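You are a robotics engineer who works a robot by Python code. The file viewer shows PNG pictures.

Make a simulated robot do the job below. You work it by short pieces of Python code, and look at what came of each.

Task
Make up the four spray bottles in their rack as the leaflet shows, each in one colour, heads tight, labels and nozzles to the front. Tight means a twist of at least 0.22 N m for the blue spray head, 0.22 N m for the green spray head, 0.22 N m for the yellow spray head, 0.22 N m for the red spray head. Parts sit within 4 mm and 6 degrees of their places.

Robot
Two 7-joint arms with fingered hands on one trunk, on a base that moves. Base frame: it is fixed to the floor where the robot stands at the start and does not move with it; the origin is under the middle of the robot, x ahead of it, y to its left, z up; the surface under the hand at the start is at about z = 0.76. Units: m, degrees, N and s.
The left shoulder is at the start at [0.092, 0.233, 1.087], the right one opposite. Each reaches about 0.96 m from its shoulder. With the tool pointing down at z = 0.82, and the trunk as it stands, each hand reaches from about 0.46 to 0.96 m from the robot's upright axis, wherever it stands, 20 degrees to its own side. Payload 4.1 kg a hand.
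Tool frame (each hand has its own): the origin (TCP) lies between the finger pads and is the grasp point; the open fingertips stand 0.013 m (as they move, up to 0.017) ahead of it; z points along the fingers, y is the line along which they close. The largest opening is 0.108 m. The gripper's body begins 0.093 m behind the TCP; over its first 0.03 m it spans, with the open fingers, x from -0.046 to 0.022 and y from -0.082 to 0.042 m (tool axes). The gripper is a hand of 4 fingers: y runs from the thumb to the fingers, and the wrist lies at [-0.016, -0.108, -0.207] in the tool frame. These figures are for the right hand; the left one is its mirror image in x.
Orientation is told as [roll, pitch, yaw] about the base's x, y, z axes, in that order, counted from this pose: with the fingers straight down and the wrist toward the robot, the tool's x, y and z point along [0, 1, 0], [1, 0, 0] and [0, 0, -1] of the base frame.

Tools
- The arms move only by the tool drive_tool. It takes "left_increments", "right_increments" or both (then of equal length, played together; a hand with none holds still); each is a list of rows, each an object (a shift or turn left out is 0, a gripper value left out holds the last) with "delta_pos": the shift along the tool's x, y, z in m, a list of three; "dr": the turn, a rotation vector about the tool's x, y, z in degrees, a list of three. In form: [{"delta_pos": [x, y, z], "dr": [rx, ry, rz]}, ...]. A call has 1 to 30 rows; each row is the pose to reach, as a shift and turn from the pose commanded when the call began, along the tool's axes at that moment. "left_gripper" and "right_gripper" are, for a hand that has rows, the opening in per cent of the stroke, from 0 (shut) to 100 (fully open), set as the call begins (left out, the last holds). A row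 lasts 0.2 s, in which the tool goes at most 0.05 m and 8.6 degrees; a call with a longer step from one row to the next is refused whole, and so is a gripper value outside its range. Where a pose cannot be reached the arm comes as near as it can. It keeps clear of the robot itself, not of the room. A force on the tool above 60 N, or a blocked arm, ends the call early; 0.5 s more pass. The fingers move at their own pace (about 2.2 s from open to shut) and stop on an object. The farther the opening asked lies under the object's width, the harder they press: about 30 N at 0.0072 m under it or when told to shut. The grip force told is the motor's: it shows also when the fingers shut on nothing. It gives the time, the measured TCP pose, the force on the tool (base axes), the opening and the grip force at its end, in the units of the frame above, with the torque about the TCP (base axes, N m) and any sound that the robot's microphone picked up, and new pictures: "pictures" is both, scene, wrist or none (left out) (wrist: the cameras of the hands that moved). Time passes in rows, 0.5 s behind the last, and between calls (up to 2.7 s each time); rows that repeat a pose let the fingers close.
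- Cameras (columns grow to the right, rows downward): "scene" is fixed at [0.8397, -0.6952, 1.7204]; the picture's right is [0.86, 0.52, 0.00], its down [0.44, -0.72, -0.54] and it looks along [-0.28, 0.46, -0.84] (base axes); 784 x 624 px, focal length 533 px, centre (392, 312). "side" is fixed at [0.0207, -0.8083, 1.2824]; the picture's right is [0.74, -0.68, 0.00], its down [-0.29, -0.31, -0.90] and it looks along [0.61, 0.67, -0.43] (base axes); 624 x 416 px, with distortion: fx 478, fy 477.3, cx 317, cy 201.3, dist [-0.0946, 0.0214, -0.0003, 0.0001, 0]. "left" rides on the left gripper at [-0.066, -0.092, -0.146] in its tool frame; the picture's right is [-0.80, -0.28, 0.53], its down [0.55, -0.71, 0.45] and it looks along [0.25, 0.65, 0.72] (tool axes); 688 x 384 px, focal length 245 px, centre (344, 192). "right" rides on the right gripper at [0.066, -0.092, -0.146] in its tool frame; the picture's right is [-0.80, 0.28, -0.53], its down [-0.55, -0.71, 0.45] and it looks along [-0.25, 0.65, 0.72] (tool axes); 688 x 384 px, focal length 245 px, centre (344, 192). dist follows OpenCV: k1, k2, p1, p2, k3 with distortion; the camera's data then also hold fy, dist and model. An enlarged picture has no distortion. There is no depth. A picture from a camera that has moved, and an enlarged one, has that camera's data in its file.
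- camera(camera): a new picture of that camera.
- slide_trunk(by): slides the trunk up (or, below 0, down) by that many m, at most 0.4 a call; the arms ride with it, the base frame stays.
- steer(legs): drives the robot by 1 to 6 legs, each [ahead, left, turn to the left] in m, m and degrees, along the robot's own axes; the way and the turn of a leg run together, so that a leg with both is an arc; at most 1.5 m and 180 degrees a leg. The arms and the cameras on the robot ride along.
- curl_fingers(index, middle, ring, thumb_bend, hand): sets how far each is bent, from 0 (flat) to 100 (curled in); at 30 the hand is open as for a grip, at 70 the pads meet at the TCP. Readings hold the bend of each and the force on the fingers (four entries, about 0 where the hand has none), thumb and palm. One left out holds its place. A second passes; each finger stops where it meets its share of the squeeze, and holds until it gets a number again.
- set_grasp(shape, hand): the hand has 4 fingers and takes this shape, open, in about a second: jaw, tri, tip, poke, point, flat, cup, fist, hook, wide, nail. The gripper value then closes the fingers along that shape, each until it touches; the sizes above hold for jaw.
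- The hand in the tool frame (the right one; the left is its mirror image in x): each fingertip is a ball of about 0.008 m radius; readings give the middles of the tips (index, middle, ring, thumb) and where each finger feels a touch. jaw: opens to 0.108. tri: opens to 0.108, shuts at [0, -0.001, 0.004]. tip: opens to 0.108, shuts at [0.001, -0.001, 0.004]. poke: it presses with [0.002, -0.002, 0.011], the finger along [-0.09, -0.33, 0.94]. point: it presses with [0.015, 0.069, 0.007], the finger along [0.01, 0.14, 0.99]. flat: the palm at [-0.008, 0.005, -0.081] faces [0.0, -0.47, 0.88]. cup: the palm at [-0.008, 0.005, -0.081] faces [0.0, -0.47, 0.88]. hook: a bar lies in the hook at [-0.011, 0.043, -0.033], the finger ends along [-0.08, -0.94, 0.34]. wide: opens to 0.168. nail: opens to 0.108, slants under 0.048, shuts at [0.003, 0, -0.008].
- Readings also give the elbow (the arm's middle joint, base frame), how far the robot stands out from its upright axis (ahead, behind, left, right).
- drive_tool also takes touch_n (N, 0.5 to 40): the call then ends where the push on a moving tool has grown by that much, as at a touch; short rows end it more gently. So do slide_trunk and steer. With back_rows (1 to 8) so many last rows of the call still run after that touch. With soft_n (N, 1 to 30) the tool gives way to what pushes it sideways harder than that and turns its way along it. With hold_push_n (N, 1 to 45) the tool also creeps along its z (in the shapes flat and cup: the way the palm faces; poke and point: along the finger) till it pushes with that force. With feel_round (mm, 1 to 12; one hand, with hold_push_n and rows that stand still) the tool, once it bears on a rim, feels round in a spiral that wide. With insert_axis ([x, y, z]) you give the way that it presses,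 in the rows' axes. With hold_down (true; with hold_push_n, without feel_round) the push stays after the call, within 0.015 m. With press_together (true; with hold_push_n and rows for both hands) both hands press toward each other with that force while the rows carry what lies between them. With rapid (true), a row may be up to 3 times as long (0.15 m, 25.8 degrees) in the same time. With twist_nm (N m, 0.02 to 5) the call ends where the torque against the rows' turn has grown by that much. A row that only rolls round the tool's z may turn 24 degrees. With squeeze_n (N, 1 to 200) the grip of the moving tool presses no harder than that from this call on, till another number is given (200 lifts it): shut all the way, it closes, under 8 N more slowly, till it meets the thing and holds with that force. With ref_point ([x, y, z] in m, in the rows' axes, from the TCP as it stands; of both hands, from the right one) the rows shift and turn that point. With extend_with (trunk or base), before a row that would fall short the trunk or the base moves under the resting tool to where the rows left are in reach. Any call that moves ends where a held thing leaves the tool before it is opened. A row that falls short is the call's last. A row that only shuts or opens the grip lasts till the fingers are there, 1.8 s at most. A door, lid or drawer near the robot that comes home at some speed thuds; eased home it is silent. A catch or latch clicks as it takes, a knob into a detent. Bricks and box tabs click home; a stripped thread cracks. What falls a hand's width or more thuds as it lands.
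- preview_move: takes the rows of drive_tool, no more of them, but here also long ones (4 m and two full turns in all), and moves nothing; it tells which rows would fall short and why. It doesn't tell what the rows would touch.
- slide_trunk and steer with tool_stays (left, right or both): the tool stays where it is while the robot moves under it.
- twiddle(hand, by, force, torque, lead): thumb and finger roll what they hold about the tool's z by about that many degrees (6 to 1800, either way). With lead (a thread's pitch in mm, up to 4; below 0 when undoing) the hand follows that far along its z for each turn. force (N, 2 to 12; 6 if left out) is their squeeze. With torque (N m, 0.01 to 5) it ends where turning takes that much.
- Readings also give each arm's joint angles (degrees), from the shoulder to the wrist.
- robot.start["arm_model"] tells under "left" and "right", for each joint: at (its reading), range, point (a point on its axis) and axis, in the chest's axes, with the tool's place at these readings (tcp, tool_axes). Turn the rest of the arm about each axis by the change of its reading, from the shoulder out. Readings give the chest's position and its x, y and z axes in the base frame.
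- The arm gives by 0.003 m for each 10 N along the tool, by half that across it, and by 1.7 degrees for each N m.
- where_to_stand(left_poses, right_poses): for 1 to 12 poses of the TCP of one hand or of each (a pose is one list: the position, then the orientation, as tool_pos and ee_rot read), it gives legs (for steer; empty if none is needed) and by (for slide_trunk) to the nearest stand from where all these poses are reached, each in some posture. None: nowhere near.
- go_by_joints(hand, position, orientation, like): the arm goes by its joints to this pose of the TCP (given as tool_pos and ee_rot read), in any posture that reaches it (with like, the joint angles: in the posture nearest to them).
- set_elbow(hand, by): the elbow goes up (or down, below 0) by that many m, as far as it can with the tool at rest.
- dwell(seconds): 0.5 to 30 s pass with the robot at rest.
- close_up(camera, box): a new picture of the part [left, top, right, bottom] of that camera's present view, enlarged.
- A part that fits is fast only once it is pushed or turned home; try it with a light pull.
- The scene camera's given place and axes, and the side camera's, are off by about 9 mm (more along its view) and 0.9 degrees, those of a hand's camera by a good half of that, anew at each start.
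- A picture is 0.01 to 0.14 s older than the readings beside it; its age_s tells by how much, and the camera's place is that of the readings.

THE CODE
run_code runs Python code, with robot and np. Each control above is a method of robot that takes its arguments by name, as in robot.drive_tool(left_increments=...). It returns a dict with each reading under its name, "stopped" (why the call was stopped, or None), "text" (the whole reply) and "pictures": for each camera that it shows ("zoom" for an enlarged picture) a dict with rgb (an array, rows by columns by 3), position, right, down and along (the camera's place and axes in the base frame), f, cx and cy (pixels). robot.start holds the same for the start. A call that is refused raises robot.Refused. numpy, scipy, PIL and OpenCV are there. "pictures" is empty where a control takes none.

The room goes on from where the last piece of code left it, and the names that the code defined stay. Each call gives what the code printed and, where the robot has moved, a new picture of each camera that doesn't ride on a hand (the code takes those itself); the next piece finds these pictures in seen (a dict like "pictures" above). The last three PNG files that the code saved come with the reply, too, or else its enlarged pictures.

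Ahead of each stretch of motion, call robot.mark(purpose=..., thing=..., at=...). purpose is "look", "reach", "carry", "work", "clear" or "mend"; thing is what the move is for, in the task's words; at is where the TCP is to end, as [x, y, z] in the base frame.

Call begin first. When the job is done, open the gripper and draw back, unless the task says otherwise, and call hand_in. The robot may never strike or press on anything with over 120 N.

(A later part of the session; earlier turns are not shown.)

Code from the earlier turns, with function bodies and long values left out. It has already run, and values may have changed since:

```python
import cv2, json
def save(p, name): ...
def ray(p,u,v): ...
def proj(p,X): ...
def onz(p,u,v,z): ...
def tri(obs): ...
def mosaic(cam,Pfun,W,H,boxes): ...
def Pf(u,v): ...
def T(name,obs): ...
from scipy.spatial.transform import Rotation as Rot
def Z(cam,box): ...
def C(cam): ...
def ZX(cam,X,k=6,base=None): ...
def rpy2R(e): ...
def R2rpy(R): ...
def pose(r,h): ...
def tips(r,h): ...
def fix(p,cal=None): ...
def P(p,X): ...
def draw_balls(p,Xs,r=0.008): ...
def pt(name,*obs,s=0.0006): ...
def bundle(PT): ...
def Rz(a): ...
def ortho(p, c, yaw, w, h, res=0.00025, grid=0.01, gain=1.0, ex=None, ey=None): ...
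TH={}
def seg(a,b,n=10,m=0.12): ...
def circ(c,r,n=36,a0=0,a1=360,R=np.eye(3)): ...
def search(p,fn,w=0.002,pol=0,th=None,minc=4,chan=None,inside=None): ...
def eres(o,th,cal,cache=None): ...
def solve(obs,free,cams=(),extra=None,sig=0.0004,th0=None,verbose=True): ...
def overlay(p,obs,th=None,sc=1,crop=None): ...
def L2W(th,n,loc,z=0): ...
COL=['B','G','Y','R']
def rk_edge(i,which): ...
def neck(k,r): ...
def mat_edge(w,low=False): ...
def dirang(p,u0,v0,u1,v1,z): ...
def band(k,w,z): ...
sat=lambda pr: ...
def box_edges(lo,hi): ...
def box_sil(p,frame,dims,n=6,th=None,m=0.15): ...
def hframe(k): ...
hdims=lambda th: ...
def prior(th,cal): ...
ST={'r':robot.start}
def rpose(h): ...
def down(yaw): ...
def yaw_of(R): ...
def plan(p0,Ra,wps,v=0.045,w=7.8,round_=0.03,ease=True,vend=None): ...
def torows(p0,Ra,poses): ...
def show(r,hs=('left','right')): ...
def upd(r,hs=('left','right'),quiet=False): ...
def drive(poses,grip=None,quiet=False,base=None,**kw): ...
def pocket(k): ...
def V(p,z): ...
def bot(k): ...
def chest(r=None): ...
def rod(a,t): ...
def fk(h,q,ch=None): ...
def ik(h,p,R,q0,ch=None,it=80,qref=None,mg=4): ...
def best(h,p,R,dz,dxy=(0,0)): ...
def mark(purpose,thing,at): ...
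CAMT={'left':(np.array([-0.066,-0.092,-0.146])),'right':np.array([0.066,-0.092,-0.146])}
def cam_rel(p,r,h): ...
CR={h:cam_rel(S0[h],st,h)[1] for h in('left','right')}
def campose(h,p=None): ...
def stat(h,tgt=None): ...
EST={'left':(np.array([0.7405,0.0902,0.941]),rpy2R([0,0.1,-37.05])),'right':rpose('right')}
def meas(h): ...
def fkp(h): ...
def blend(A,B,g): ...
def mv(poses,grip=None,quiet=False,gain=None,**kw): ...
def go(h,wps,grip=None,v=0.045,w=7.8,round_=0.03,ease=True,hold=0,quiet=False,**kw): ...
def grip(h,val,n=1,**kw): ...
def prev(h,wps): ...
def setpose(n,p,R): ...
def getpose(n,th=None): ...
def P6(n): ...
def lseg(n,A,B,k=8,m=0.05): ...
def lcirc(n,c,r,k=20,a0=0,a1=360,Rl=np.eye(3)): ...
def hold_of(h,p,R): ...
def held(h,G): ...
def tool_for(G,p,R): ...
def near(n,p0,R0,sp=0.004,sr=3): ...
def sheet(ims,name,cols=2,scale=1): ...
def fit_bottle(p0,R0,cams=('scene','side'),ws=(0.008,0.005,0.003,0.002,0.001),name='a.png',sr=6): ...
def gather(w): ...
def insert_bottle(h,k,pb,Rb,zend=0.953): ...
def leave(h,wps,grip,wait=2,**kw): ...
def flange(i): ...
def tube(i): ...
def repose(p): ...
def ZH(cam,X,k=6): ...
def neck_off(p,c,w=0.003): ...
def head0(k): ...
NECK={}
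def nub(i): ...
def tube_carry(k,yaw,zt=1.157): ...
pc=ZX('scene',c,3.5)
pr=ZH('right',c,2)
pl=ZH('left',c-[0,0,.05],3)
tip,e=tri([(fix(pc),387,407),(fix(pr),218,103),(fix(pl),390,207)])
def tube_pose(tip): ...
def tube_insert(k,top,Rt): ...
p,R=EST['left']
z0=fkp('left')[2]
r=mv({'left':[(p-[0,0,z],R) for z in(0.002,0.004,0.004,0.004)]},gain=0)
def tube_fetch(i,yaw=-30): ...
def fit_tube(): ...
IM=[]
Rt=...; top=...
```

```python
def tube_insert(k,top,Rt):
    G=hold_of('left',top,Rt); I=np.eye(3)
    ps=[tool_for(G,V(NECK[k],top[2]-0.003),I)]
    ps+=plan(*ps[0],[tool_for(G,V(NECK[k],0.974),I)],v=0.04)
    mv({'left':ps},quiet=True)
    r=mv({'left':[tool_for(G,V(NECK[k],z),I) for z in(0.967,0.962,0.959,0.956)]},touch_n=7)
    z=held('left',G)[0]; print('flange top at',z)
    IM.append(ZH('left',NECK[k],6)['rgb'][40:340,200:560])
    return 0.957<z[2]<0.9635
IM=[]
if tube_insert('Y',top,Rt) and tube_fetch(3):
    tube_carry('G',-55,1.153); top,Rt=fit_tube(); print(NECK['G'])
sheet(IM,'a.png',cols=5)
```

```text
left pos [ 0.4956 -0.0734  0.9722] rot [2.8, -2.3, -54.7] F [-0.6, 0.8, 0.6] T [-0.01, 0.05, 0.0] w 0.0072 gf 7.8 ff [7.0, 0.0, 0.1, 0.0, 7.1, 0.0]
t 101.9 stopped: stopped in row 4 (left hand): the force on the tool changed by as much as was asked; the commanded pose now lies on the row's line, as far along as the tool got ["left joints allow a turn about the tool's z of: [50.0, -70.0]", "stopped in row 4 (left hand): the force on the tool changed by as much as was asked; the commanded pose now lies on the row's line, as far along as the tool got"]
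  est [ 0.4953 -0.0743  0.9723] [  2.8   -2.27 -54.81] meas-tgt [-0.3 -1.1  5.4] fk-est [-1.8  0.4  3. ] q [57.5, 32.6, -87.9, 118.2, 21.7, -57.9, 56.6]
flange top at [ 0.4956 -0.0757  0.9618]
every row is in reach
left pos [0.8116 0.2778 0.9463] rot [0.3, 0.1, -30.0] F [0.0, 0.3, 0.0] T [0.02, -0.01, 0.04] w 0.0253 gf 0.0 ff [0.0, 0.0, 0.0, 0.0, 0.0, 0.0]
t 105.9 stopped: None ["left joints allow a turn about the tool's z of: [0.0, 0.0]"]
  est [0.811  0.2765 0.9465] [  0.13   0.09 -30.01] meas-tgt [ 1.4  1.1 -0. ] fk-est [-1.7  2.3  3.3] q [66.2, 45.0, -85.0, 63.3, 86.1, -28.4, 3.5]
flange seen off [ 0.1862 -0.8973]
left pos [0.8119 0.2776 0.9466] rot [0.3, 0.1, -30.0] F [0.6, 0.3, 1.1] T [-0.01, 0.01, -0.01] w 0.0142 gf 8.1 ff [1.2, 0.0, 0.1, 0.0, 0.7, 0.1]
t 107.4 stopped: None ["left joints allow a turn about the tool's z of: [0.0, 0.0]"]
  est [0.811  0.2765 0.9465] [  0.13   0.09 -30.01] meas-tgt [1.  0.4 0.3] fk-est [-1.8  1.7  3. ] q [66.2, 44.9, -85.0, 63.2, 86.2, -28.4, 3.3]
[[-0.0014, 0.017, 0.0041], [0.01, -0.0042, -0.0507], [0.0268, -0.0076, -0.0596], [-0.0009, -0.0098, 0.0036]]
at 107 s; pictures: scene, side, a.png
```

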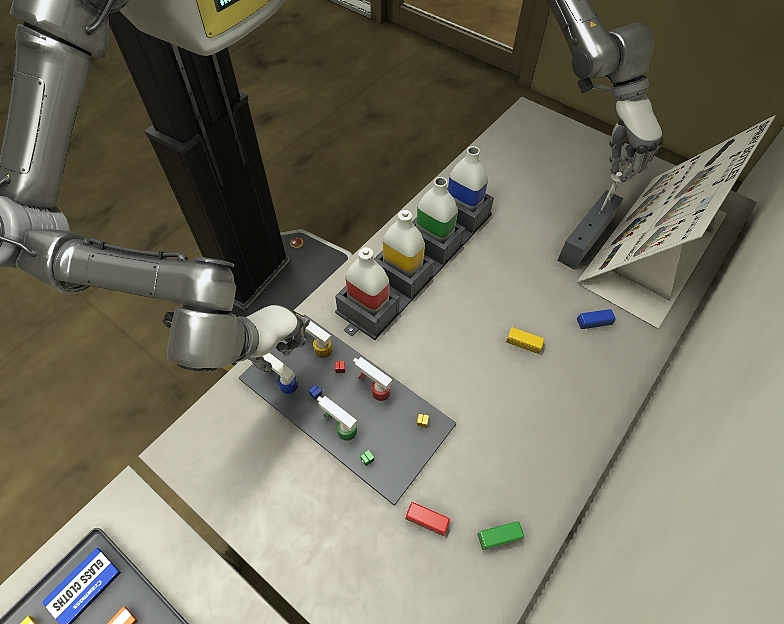

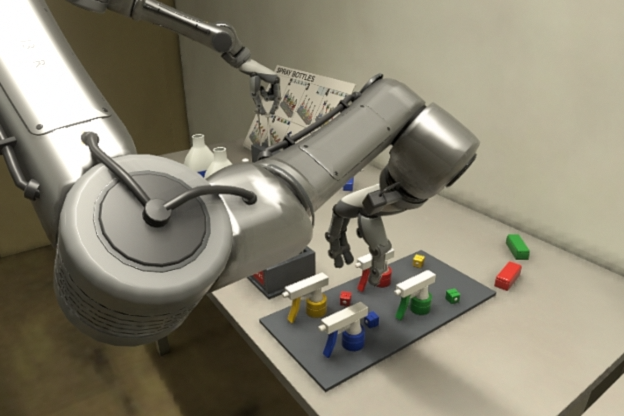

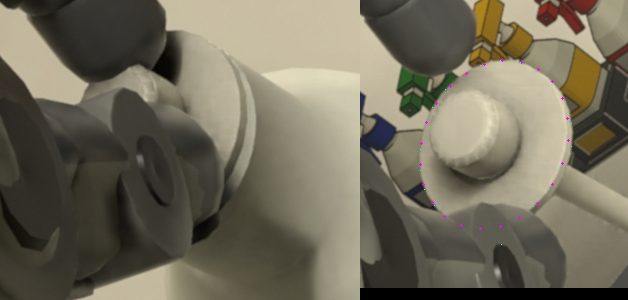

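```python
g=nub(3)
pl=ZH('left',g,6); pc=ZX('scene',g); psd=ZX('side',g)
sheet([pl,cv2.resize(psd['rgb'][150:280,240:400],None,fx=2.5,fy=2.5,interpolation=cv2.INTER_CUBIC),pc['rgb'][150:450,230:560],ZH('right',NECK['Y'],6)],'a.png',cols=3)
print(ST['r']['text'])
```

```text
t: 107.4
left_tool_pos: [0.8119, 0.2776, 0.9466]
left_ee_rot: [0.3, 0.1, -30.0]
left_wrist_force: [0.6, 0.3, 1.1]
left_mean force: [0.13, -0.05, 0.61]
left_torque: [-0.01, 0.01, -0.01]
left_width: 0.0142
left_gripper_force: 8.1
left_shape: tip
left_bend: [63.0, 93.0, 95.0, 68.0]
left_finger forces: [1.2, 0.0, 0.1, 0.0, 0.7, 0.1]
left_fingertips: [[-0.0014, 0.017, 0.0041], [0.01, -0.0042, -0.0507], [0.0268, -0.0076, -0.0596], [-0.0009, -0.0098, 0.0036]]
left_touch: [[-0.0012, 0.0136, 0.0078], -, -, [-0.001, -0.0027, 0.0046]]
left_joint angles: [66.2, 44.9, -85.0, 63.2, 86.2, -28.4, 3.3]
left_elbow: [0.4142, 0.4184, 1.2913]
right_tool_pos: [0.4472, -0.42, 0.9064]
right_ee_rot: [-0.5, -0.1, 82.7]
right_wrist_force: [-0.2, 0.1, 0.1]
right_mean force: [0.05, -0.12, 0.24]
right_torque: [-0.02, -0.02, 0.01]
right_width: 0.0482
right_gripper_force: 0.1
right_shape: tri
right_bend: [52.0, 52.0, 95.0, 51.0]
right_finger forces: [0.1, 0.1, 0.0, 0.0, 0.0, 0.0]
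right_fingertips: [[0.0099, 0.0306, 0.004], [-0.0098, 0.0314, 0.0037], [-0.027, -0.0078, -0.0599], [-0.0025, -0.0324, 0.0027]]
right_joint angles: [-0.2, 50.3, -2.4, 106.3, 85.1, -83.8, -68.1]
right_elbow: [0.0978, -0.5311, 1.1218]
left joints allow a turn about the tool's z of: [0.0, 0.0]
trunk travel left (down, up): [-0.876, 0.064]
robot x, y, heading: [0.0014, 0.0022, -0.1]
stands out: [0.868, 0.289, 0.496, 0.613]
chest position: [0.0046, -0.001, 1.3689]
chest axes: [[1.0, 0.0, -0.0037], [0.0, 1.0, 0.0007], [0.0037, -0.0007, 1.0]]
at 107 s; pictures: a.png
```

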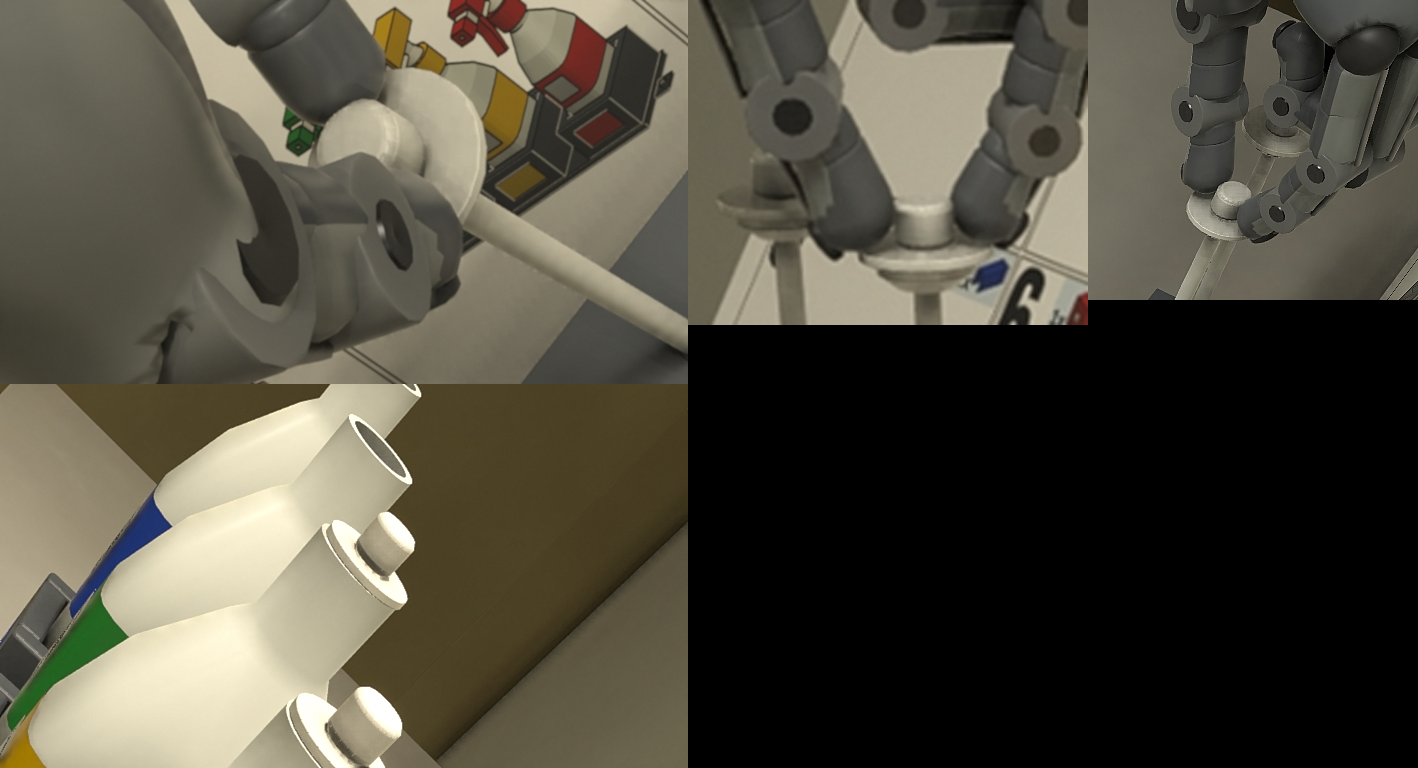

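```python
r=upd(robot.dwell(seconds=0.5),['left']); print(r['left_fingertips'],r.get('left_touch'))
IM=[]
if r['left_finger forces'][4]>2.5:
    tube_carry('G',-55,1.153); top,Rt=fit_tube(); print(NECK['G']); sheet(IM,'a.png',cols=5)
```

```text
left pos [0.8136 0.2768 0.9476] rot [0.3, 0.0, -30.0] F [0.3, 0.0, 1.3] T [0.0, -0.06, 0.01] w 0.0131 gf 6.6 ff [6.8, 0.0, 0.1, 0.0, 5.7, 0.1]
t 107.9 stopped: None []
[[-0.0012, 0.0145, 0.0032], [0.009, -0.0039, -0.0558], [0.0273, -0.0071, -0.065], [-0.0009, -0.0089, 0.003]] [[-0.0007, 0.0147, 0.009], None, None, [-0.002, -0.0037, 0.0027]]
every row is in reach
left pos [0.5102 0.0452 1.1542] rot [0.0, 0.0, -55.0] F [0.7, -0.1, -0.1] T [0.04, 0.03, -0.01] w 0.009 gf 8.3 ff [6.3, 0.1, 0.1, 0.1, 6.4, 0.1]
t 111.6 stopped: None ["left joints allow a turn about the tool's z of: [220.0, -110.0]"]
  est [0.5107 0.0458 1.1534] [  0.     0.04 -55.01] meas-tgt [-1.1  0.6  1. ] fk-est [-3.1  0.4  2.9] q [77.6, 60.0, -81.4, 137.0, 54.7, -52.3, 50.2]
n 30 median |e| mm 0.141 p90 0.222
top [0.5103 0.0413 1.1429] [-1.2489 -1.8461  0.    ] tip [0.5045 0.0419 0.973 ] tilt 0.23192482949148932 1.9554738830131926
[0.5116 0.0436 0.9587]
at 112 s; pictures: scene, side, a.png
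```

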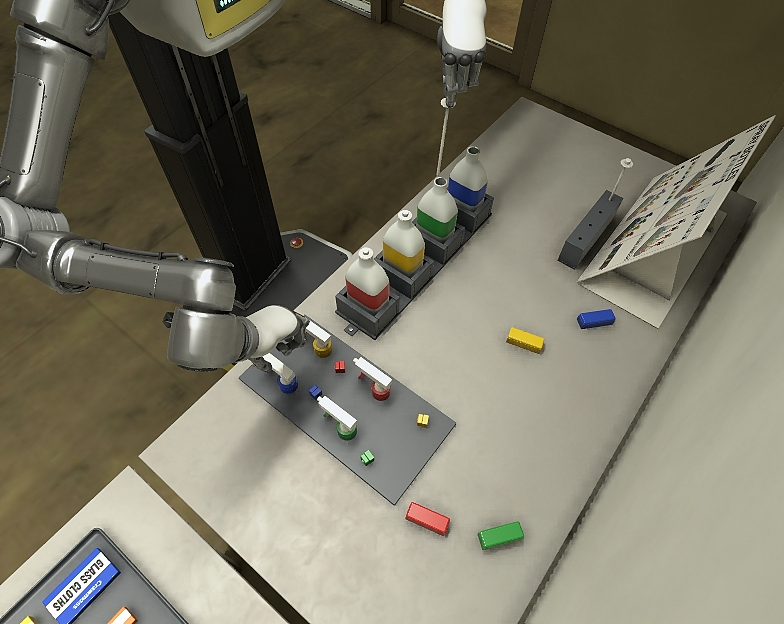

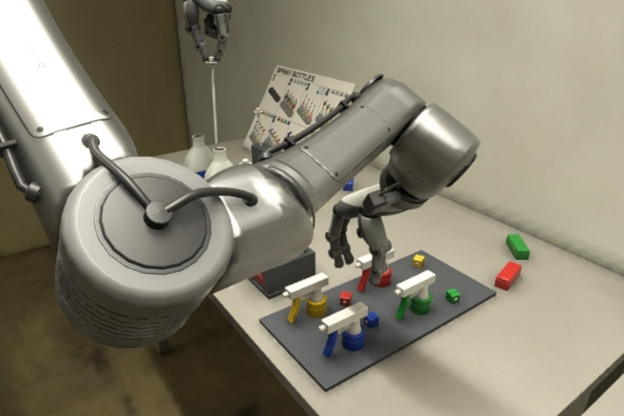

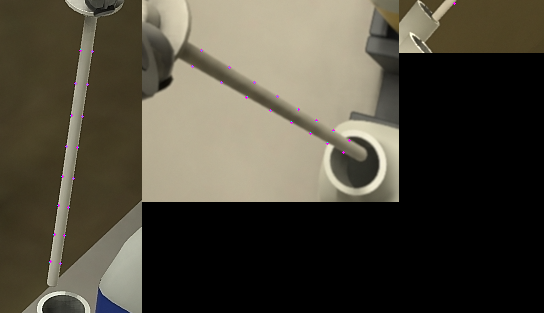

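```python
def fit_tube():
    t,R=EST['left']; ft=np.array(ST['r']['left_fingertips']); m=(ft[0]+ft[3])/2
    top=t+R@np.array([m[0],m[1],0.0105]); setpose('o',top,np.eye(3)); c=top-[0,0,.09]
    pics=[ZX('scene',c,4),ZH('left',c,3),ZX('side',c,3.5)]
    def sil(p,sg,z0,z1):
        def fn(th):
            pp,R=getpose('o',th); n=np.cross(R[:,2],pp-fix(p)['position']); n/=np.linalg.norm(n)
            return seg(pp-R[:,2]*z0+sg*0.0025*n,pp-R[:,2]*z1+sg*0.0025*n,8,0)
        return fn
    for z1,w in((0.05,0.003),(0.08,0.0025),(0.12,0.002),(0.155,0.002),(0.155,0.001)):
        O=[]
        for p in pics:
            for sg in(1,-1):
                z0=0.03; pp,R=getpose('o'); pol={'scene':1,'left':-1,'side':1}[p['cam']]
                o=search(p,sil(p,sg,z0,z1),w,pol,inside=pp-R[:,2]*(z0+z1)/2,minc=8); o['s']=0.0005 if p['cam']!='left' else 0.0015; O.append(o)
        solve([o for o in O if len(o['idx'])],['o_x','o_y','o_rx','o_ry'],extra=near('o',top,np.eye(3),0.001,4),verbose=w==0.001)
    pp,R=getpose('o'); print('top',pp,(pp-top)*1000,'tip',pp-R[:,2]*0.17,'tilt',TH['o_rx'],TH['o_ry'])
    IM.extend([overlay(p,O,crop=50) for p in pics]); return pp,R
IM=[]
top,Rt=fit_tube()
print(prev('left',[(nub(4)+[0,0,.05],down(-25)),(nub(4),down(-25))]))
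sheet(IM,'a.png',cols=5,scale=1.5)
```

```text
n 46 median |e| mm 0.119 p90 0.322
top [0.5104 0.0411 1.1429] [-1.0972 -1.9773  0.    ] tip [0.5044 0.042  0.973 ] tilt 0.30430356105019285 2.0369728433041647
every row is in reach
at 112 s; pictures: scene, side, a.png
```

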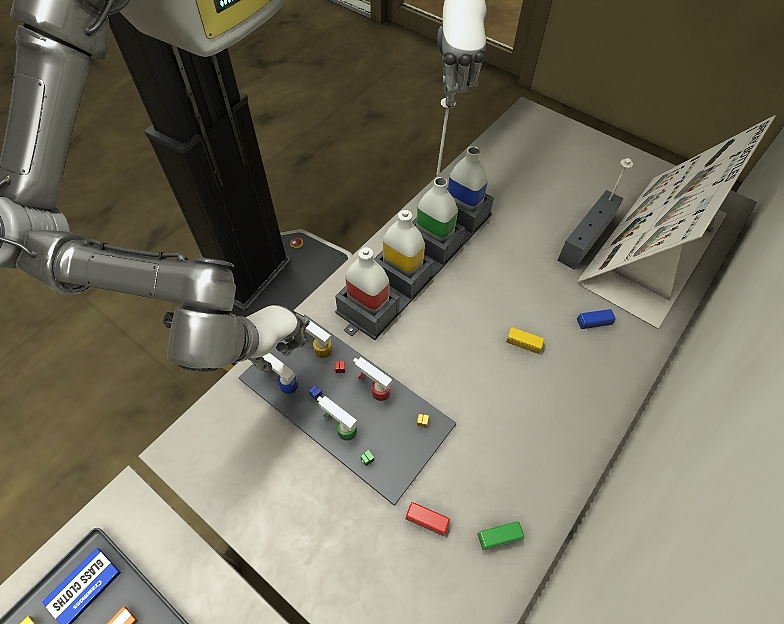

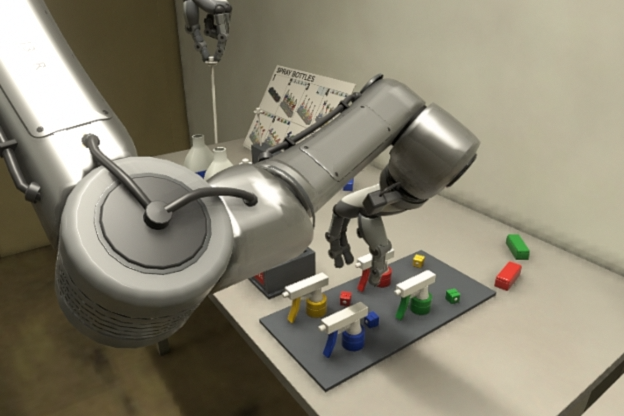

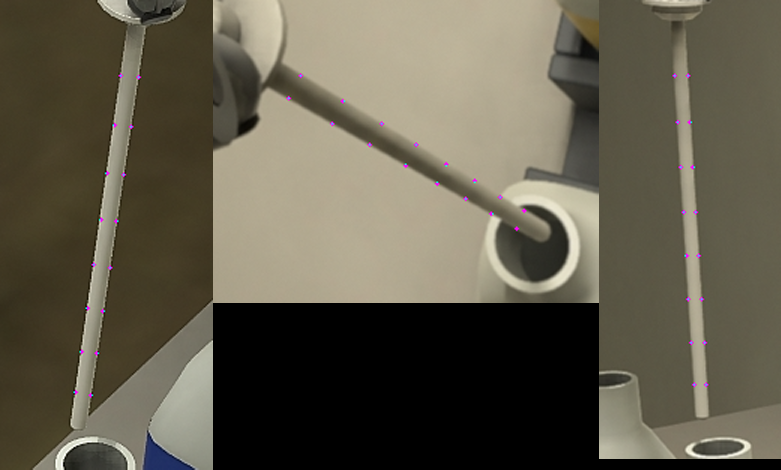

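```python
IM=[]
ok=tube_insert('G',top,Rt)
if ok:
    ok=tube_fetch(4,-25)
    if not ok and ST['r']['left_width']<0.016:
        r=upd(robot.dwell(seconds=0.5),['left']); ok=r['left_finger forces'][4]>2.5
    if ok:
        tube_carry('B',-60,1.153); top,Rt=fit_tube(); print(NECK['B'])
sheet(IM,'a.png',cols=5)
```

```text
left pos [0.5115 0.0483 0.9715] rot [1.4, -1.5, -55.2] F [0.2, 0.4, 2.2] T [0.03, 0.02, -0.01] w 0.0106 gf 8.3 ff [7.0, 0.0, 0.0, 0.1, 8.2, 0.0]
t 115.1 stopped: stopped in row 4 (left hand): the force on the tool changed by as much as was asked; the commanded pose now lies on the row's line, as far along as the tool got ["left joints allow a turn about the tool's z of: [40.0, -80.0]", "stopped in row 4 (left hand): the force on the tool changed by as much as was asked; the commanded pose now lies on the row's line, as far along as the tool got"]
  est [0.5113 0.0474 0.9718] [  1.47  -1.42 -55.21] meas-tgt [ 0.8 -0.3  5.1] fk-est [-1.3  0.9  2.3] q [55.1, 50.6, -87.5, 123.9, 26.1, -46.2, 49.4]
flange top at [0.5114 0.0427 0.9613]
every row is in reach
left pos [0.816  0.3262 0.9459] rot [-0.1, -0.1, -24.7] F [-0.8, -0.6, 0.6] T [0.0, -0.01, 0.01] w 0.0269 gf 0.1 ff [0.1, 0.0, 0.0, 0.0, 0.0, 0.0]
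t 119.5 stopped: None ["left joints allow a turn about the tool's z of: [0.0, 0.0]"]
  est [0.8167 0.326  0.9461] [ -0.03  -0.03 -24.9 ] meas-tgt [ 0.2  1.3 -0.8] fk-est [-2.2  2.   3. ] q [65.8, 46.6, -85.6, 59.7, 90.1, -27.3, 2.0]
flange seen off [ 1.2869 -0.3677]
left pos [0.8164 0.3249 0.9467] rot [-0.1, -0.1, -24.8] F [0.2, -0.7, 1.1] T [0.02, -0.06, 0.05] w 0.0089 gf 3.4 ff [1.5, 0.0, 0.0, 0.1, 0.9, 0.0]
t 120.8 stopped: None ["left joints allow a turn about the tool's z of: [0.0, 0.0]"]
  est [0.8167 0.326  0.9461] [ -0.03  -0.03 -24.9 ] meas-tgt [-0.2 -0.6 -0.2] fk-est [-2.5  1.8  3.2] q [65.8, 46.6, -85.6, 59.7, 90.2, -27.3, 2.0]
[[0.0, 0.0187, 0.0051], [0.0089, -0.0041, -0.0504], [0.0268, -0.0069, -0.0594], [-0.0009, -0.0077, 0.0037]]
left pos [0.8165 0.3248 0.9468] rot [-0.1, -0.2, -24.8] F [0.1, 0.5, 2.6] T [-0.05, -0.04, 0.01] w 0.0086 gf 8.2 ff [8.6, 0.0, 0.1, 0.1, 7.0, 0.0]
t 121.3 stopped: None []
every row is in reach
left pos [0.5242 0.165  1.1519] rot [-0.1, -0.1, -59.9] F [-0.3, -0.6, -0.6] T [0.01, 0.02, -0.01] w 0.0112 gf 3.9 ff [3.4, 0.0, 0.0, 0.0, 3.3, 0.1]
t 125.4 stopped: None ["left joints allow a turn about the tool's z of: [200.0, -130.0]"]
  est [0.5258 0.1645 1.1525] [  0.    -0.   -59.98] meas-tgt [-1.9  0.7 -1.1] fk-est [-2.8  0.1  0.8] q [77.5, 77.7, -84.7, 135.8, 72.1, -38.5, 22.7]
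n 47 median |e| mm 0.085 p90 0.331
top [0.5269 0.16   1.142 ] [-0.4118 -0.7806  0.    ] tip [0.5243 0.1628 0.972 ] tilt 0.950420947956888 0.8681688809871382
[0.5269 0.1622 0.9587]
at 125 s; pictures: scene, side, a.png
```

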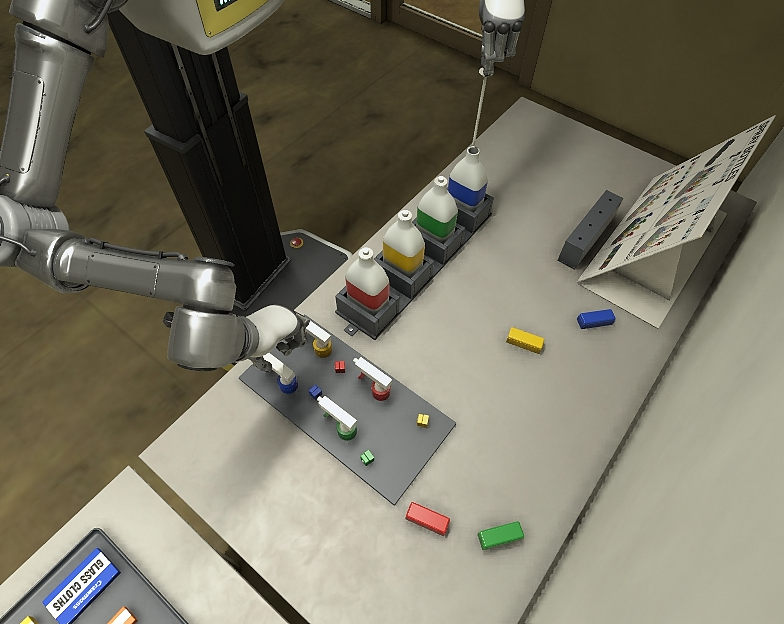

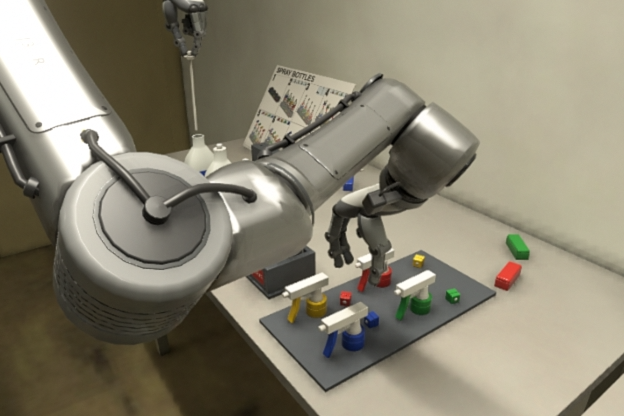

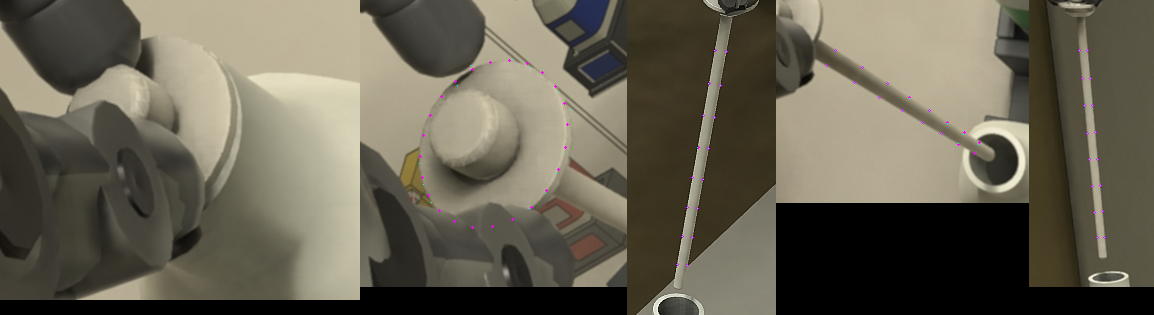

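```python
IM=[]
ok=tube_insert('B',top,Rt)
if ok:
    p,R=EST['left']; g=np.array([0.69,0.30,1.03])
    wps=[(p+[0,0,0.05],R),(g,down(-105))]
    txt=prev('left',wps); print(txt)
    if 'every row' in txt:
        mark('clear','dip tube',g)
        ps=[(p+[0,0,z],R) for z in(0.002,0.005)]; ps+=plan(*ps[-1],wps)
        mv({'left':ps},{'left':24})
        IM+= [C('left'),ZH('right',NECK['G'],5)]
sheet(IM,'a.png',cols=3)
```

```text
left pos [0.5266 0.166  0.9716] rot [0.5, -1.3, -59.8] F [0.1, -0.2, 2.0] T [0.0, -0.05, -0.02] w 0.0074 gf 6.3 ff [6.5, 0.1, 0.0, 0.1, 5.7, 0.1]
t 128.9 stopped: stopped in row 4 (left hand): the force on the tool changed by as much as was asked; the commanded pose now lies on the row's line, as far along as the tool got ["left joints allow a turn about the tool's z of: [20.0, -100.0]", "stopped in row 4 (left hand): the force on the tool changed by as much as was asked; the commanded pose now lies on the row's line, as far along as the tool got"]
  est [0.5253 0.1673 0.9715] [  0.55  -1.25 -59.88] meas-tgt [ 0.3 -0.2  4.7] fk-est [-1.5  0.4  1.5] q [54.6, 66.6, -87.6, 123.5, 42.3, -29.9, 28.2]
flange top at [0.5265 0.1627 0.9611]
every row is in reach
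left pos [0.6906 0.2987 1.0275] rot [0.1, -0.3, -105.4] F [0.1, -0.6, -0.8] T [-0.01, 0.01, -0.03] w 0.0254 gf 0.1 ff [0.1, 0.0, 0.1, 0.0, 0.1, 0.1]
t 131.6 stopped: None ["left joints allow a turn about the tool's z of: [100.0, -50.0]"]
  est [0.6903 0.2997 1.0289] [   0.05   -0.12 -105.21] meas-tgt [ 0.7 -0.7 -2.5] fk-est [-2.2  0.4  1.8] q [69.6, 51.2, -72.9, 60.8, 126.7, -76.9, -90.8]
at 132 s; pictures: scene, side, a.png
```

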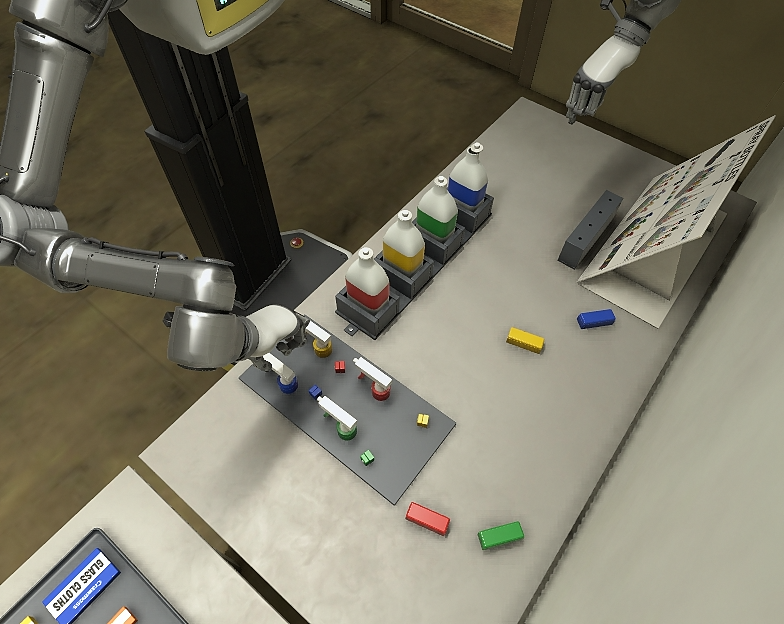

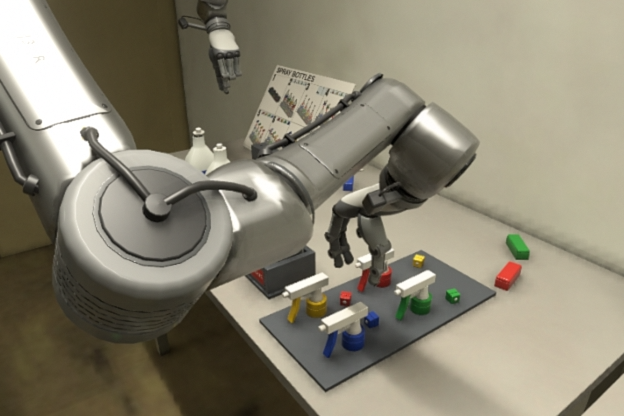

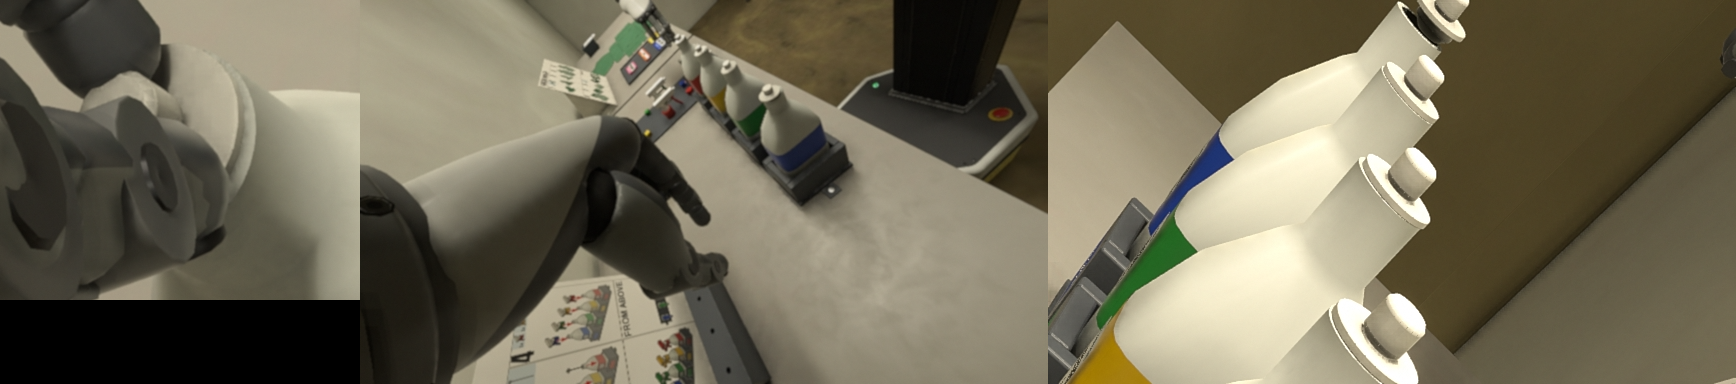

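```python
c=NECK['B']+[0,0,0.008]
m1,m2,m3,m4=ZX('scene',c),ZX('side',c),ZH('left',c),ZH('right',c)
def crop(p,X,r=70,s=3):
    u,v=P(p,X)[0].astype(int); H,W=p['rgb'].shape[:2]; u=min(max(u,r),W-r); v=min(max(v,r),H-r)
    q=dict(p); q.pop('_f',None); q['rgb']=cv2.resize(p['rgb'][v-r:v+r,u-r:u+r],None,fx=s,fy=s,interpolation=cv2.INTER_CUBIC)
    q['f']=p['f']*s; q['cx']=(p['cx']-(u-r))*s; q['cy']=(p['cy']-(v-r))*s; return q
ms=[crop(m,c) for m in(m1,m2,m3,m4)]
sheet(ms,'a.png',cols=4)
```

```text
at 132 s; pictures: a.png
```

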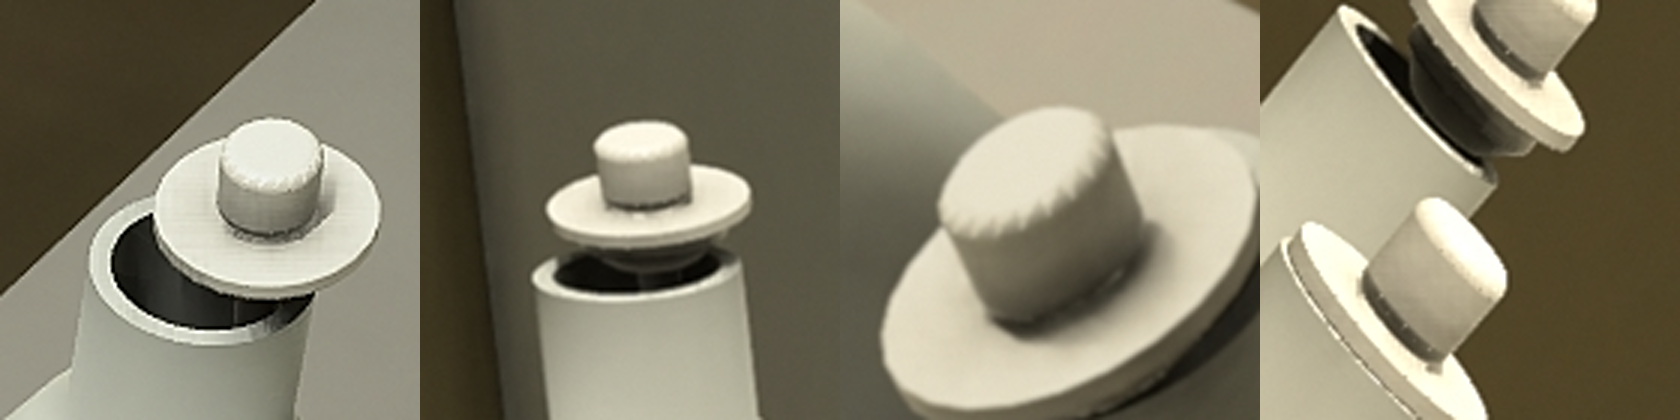

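```python
nt,e=tri([(fix(ms[0]),271,149),(fix(ms[1]),222,135),(fix(ms[2]),185,168)]); print(nt,e,nt-NECK['B'])
R=down(-65); g=nt+[0,0,0.0018]-R@np.array([-0.001,0.001,0])
wps=[(g+[0,0,0.045],R),(g+[0,0,0.004],R),(g,R)]
txt=prev('left',wps); print(txt)
if 'every row' in txt and max(e)<0.002:
    mark('mend','dip tube',g)
    ps=plan(*EST['left'],wps[:-1],round_=0.025)+[wps[-1]]
    mv({'left':ps})
    sheet([ZH('left',g,6),crop(ZX('side',g),g,90,2),crop(ZX('scene',g),g,90,2)],'a.png',cols=3)
```

```text
[0.5309 0.1664 0.9751] [0.0005, 0.0009, 0.0012] [0.0041 0.0043 0.0164]
every row is in reach
left pos [0.5333 0.1673 0.9761] rot [-0.3, 0.1, -64.9] F [-0.2, -0.7, 0.1] T [0.0, -0.01, -0.02] w 0.0254 gf 0.1 ff [0.0, 0.0, 0.0, 0.0, 0.1, 0.0]
t 133.8 stopped: None ["left joints allow a turn about the tool's z of: [10.0, -140.0]"]
  est [0.532  0.1674 0.9767] [ -0.12   0.04 -64.98] meas-tgt [ 1.3 -0.7 -0.4] fk-est [-1.6 -0.3  1.4] q [64.0, 66.2, -96.5, 121.4, 51.5, -24.7, 21.1]
at 134 s; pictures: scene, side, a.png
```

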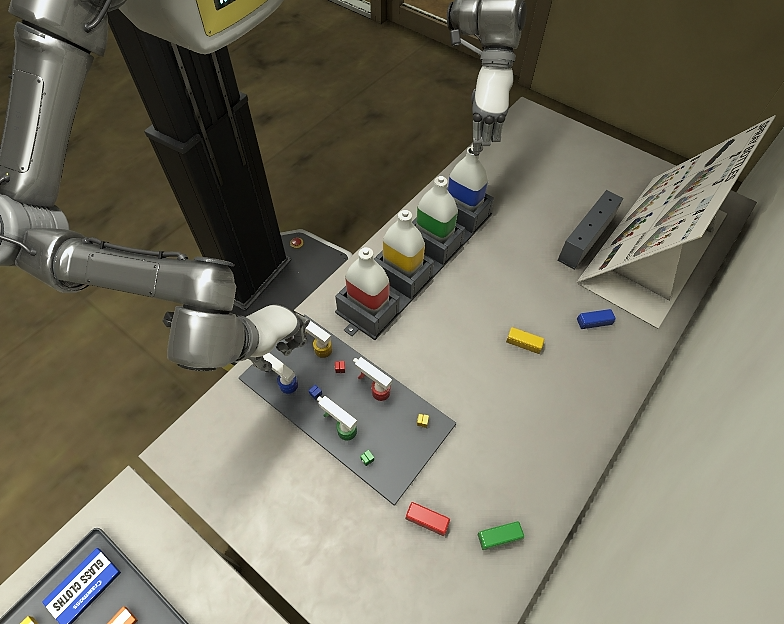

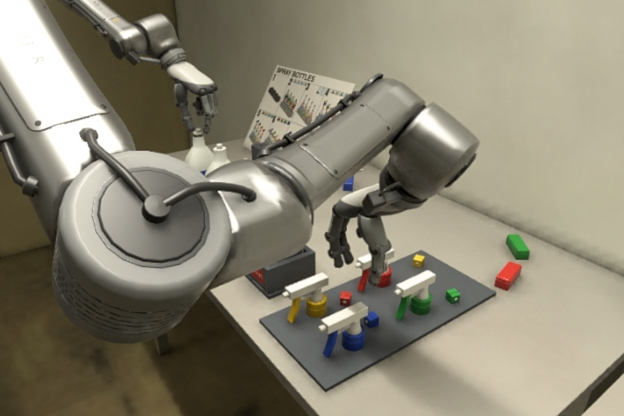

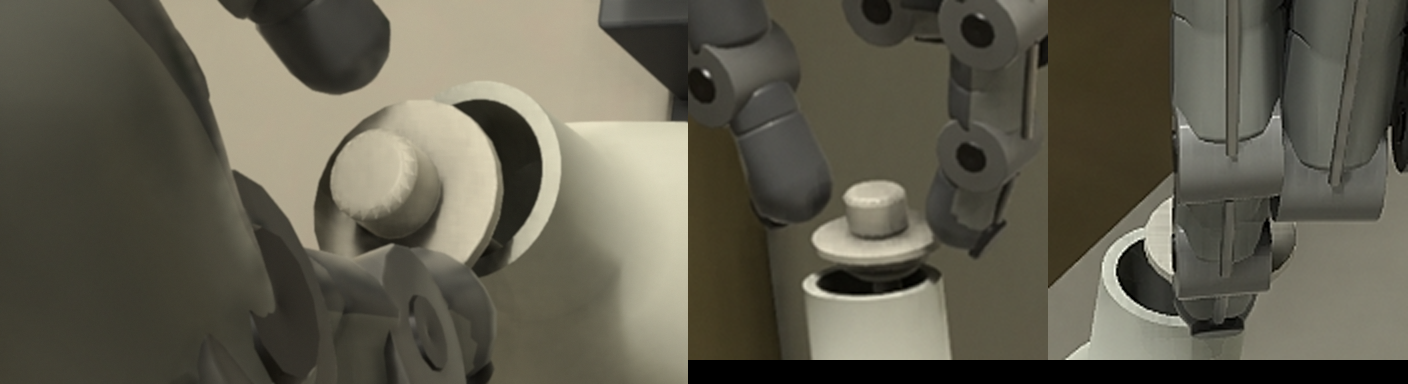

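```python
r=grip('left',0,n=4,squeeze_n=8); print(r['left_fingertips'])
ft=np.array(r['left_fingertips']); m=(ft[0]+ft[3])/2
t,R=EST['left']; top=t+R@np.array([m[0],m[1],0.0105]); print(top, top-NECK['B'])
G=hold_of('left',top,np.eye(3)); I=np.eye(3)
ps=[(t+[0,0,0.002],R)]+[tool_for(G,V(NECK['B']+[-0.0005,-0.0005,0],z),I) for z in(0.968,0.965,0.962,0.959,0.956)]
r=mv({'left':ps},touch_n=5); print('flange top',held('left',G)[0])
g=NECK['B']+[0,0,.005]
sheet([ZH('left',g,6),crop(ZX('side',g),g,90,2),crop(ZH('right',g),g,90,2)],'a.png',cols=3)
```

```text
left pos [0.5336 0.1674 0.9762] rot [-0.3, 0.1, -64.9] F [0.2, -0.2, 1.0] T [-0.01, 0.0, 0.02] w 0.0072 gf 8.0 ff [7.3, 0.1, 0.0, 0.1, 8.0, 0.0]
t 135.5 stopped: None ["left joints allow a turn about the tool's z of: [10.0, -140.0]"]
  est [0.532  0.1674 0.9767] [ -0.12   0.04 -64.98] meas-tgt [ 0.9 -0.3 -0.1] fk-est [-1.2 -0.4  1.3] q [64.0, 66.2, -96.5, 121.4, 51.4, -24.7, 21.1]
[[-0.0022, 0.0102, 0.0042], [0.0098, -0.0033, -0.0577], [0.0271, -0.009, -0.0654], [0.0002, -0.0129, 0.0029]]
[0.5305 0.1682 0.9662] [0.0036 0.0061 0.0075]
left pos [0.5292 0.1614 0.973 ] rot [-0.3, 0.0, -64.9] F [0.5, -0.8, 1.0] T [0.01, -0.01, -0.01] w 0.0071 gf 7.8 ff [7.8, 0.1, 0.0, 0.0, 8.3, 0.0]
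t 137.5 stopped: stopped in row 6 (left hand): the force on the tool changed by as much as was asked; the commanded pose now lies on the row's line, as far along as the tool got ["left joints allow a turn about the tool's z of: [10.0, -140.0]", "stopped in row 6 (left hand): the force on the tool changed by as much as was asked; the commanded pose now lies on the row's line, as far along as the tool got"]
  est [0.5287 0.1609 0.9716] [ -0.25   0.06 -64.98] meas-tgt [0.8 0.3 5.4] fk-est [-1.2 -0.5  1.2] q [62.4, 65.3, -95.4, 121.4, 49.3, -25.6, 22.5]
flange top [0.5272 0.1617 0.9611]
at 137 s; pictures: scene, side, a.png
```

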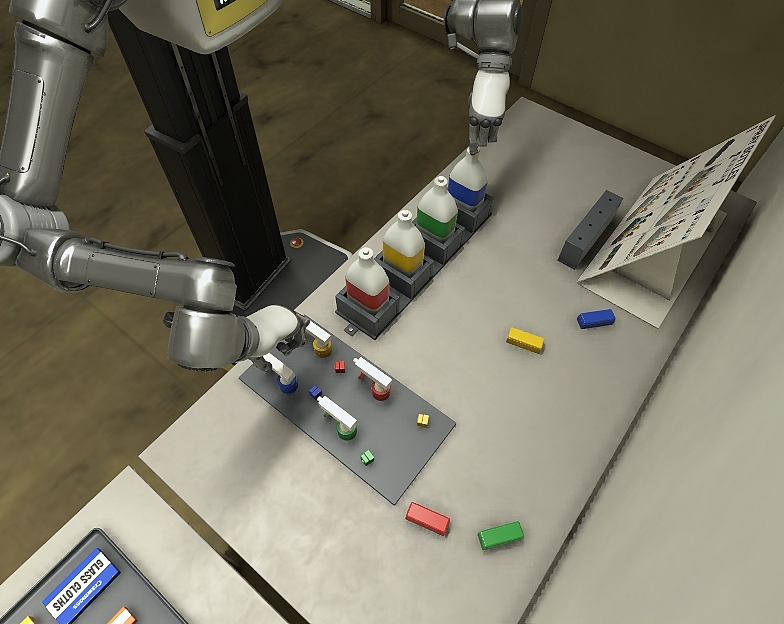

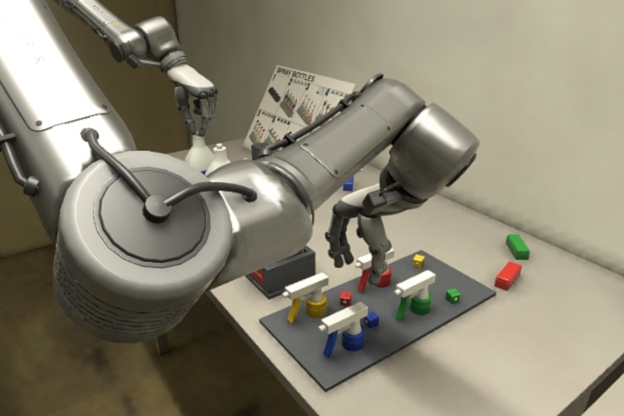

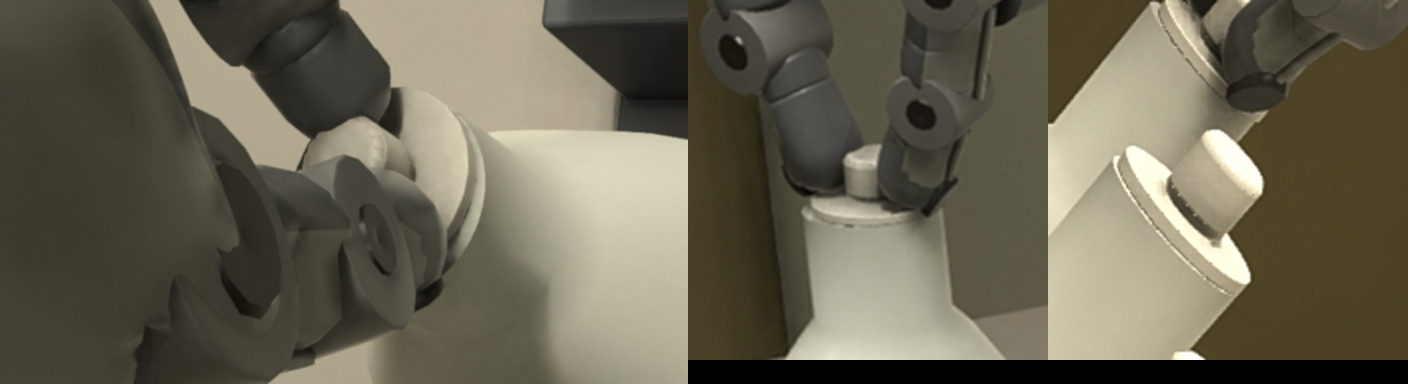

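```python
def campic(h,t,R):
    U,_,Vt=np.linalg.svd(CR[h]); Rc_=R@U@Vt
    return dict(cam=h,position=t+R@CAMT[h],right=Rc_[:,0],down=Rc_[:,1],along=Rc_[:,2],f=245.4,cx=344,cy=192)
g=np.array([0.70,0.26,1.06]); Rg=down(-105)@Rot.from_euler('x',-15,degrees=True).as_matrix()
print(P(campic('left',g,Rg),[NECK[k]+[0,0,z] for k in COL for z in(0,0.06)]).round())
p,R=EST['left']
wps=[(p+[0,0,0.055],R),(g,Rg)]
txt=prev('left',wps); print(txt)
if 'every row' in txt:
    mark('clear','dip tube',g)
    grip('left',24)
    go('left',wps)
    sheet([C('left'),ZH('right',NECK['G'],5),ZH('left',NECK['G'],4),crop(ZX('scene',NECK['G']),NECK['G'],200,1)],'a.png',cols=2)
```

```text
[[466. 144.]
 [448. 107.]
 [419. 121.]
 [403.  92.]
 [391. 107.]
 [376.  83.]
 [372.  98.]
 [358.  77.]]
every row is in reach
left pos [0.5289 0.1613 0.9725] rot [-0.3, 0.1, -64.9] F [0.1, 0.6, -0.5] T [0.0, 0.02, 0.04] w 0.0267 gf 0.0 ff [0.1, 0.0, 0.1, 0.0, 0.0, 0.1]
t 139.2 stopped: None ["left joints allow a turn about the tool's z of: [10.0, -140.0]"]
  est [0.5287 0.1609 0.9716] [ -0.25   0.06 -64.98] meas-tgt [-0.2  0.1 -0.2] fk-est [-2.4  0.1 -0.3] q [62.3, 65.3, -95.5, 121.4, 49.3, -25.6, 22.5]
left pos [0.7001 0.2597 1.0598] rot [0.2, -15.1, -104.8] F [-0.2, -0.4, -0.5] T [0.01, -0.02, 0.0] w 0.0263 gf 0.0 ff [0.1, 0.1, 0.0, 0.0, 0.0, 0.1]
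t 141.6 stopped: None ["left joints allow a turn about the tool's z of: [10.0, -90.0]"]
  est [0.7001 0.2597 1.0599] [   0.07  -15.01 -104.96] meas-tgt [ 0.3 -0.6 -0.3] fk-est [-2.8  0.8  2.2] q [69.3, 45.9, -65.3, 47.8, 136.0, -86.3, -95.5]
at 142 s; pictures: scene, side, a.png
```

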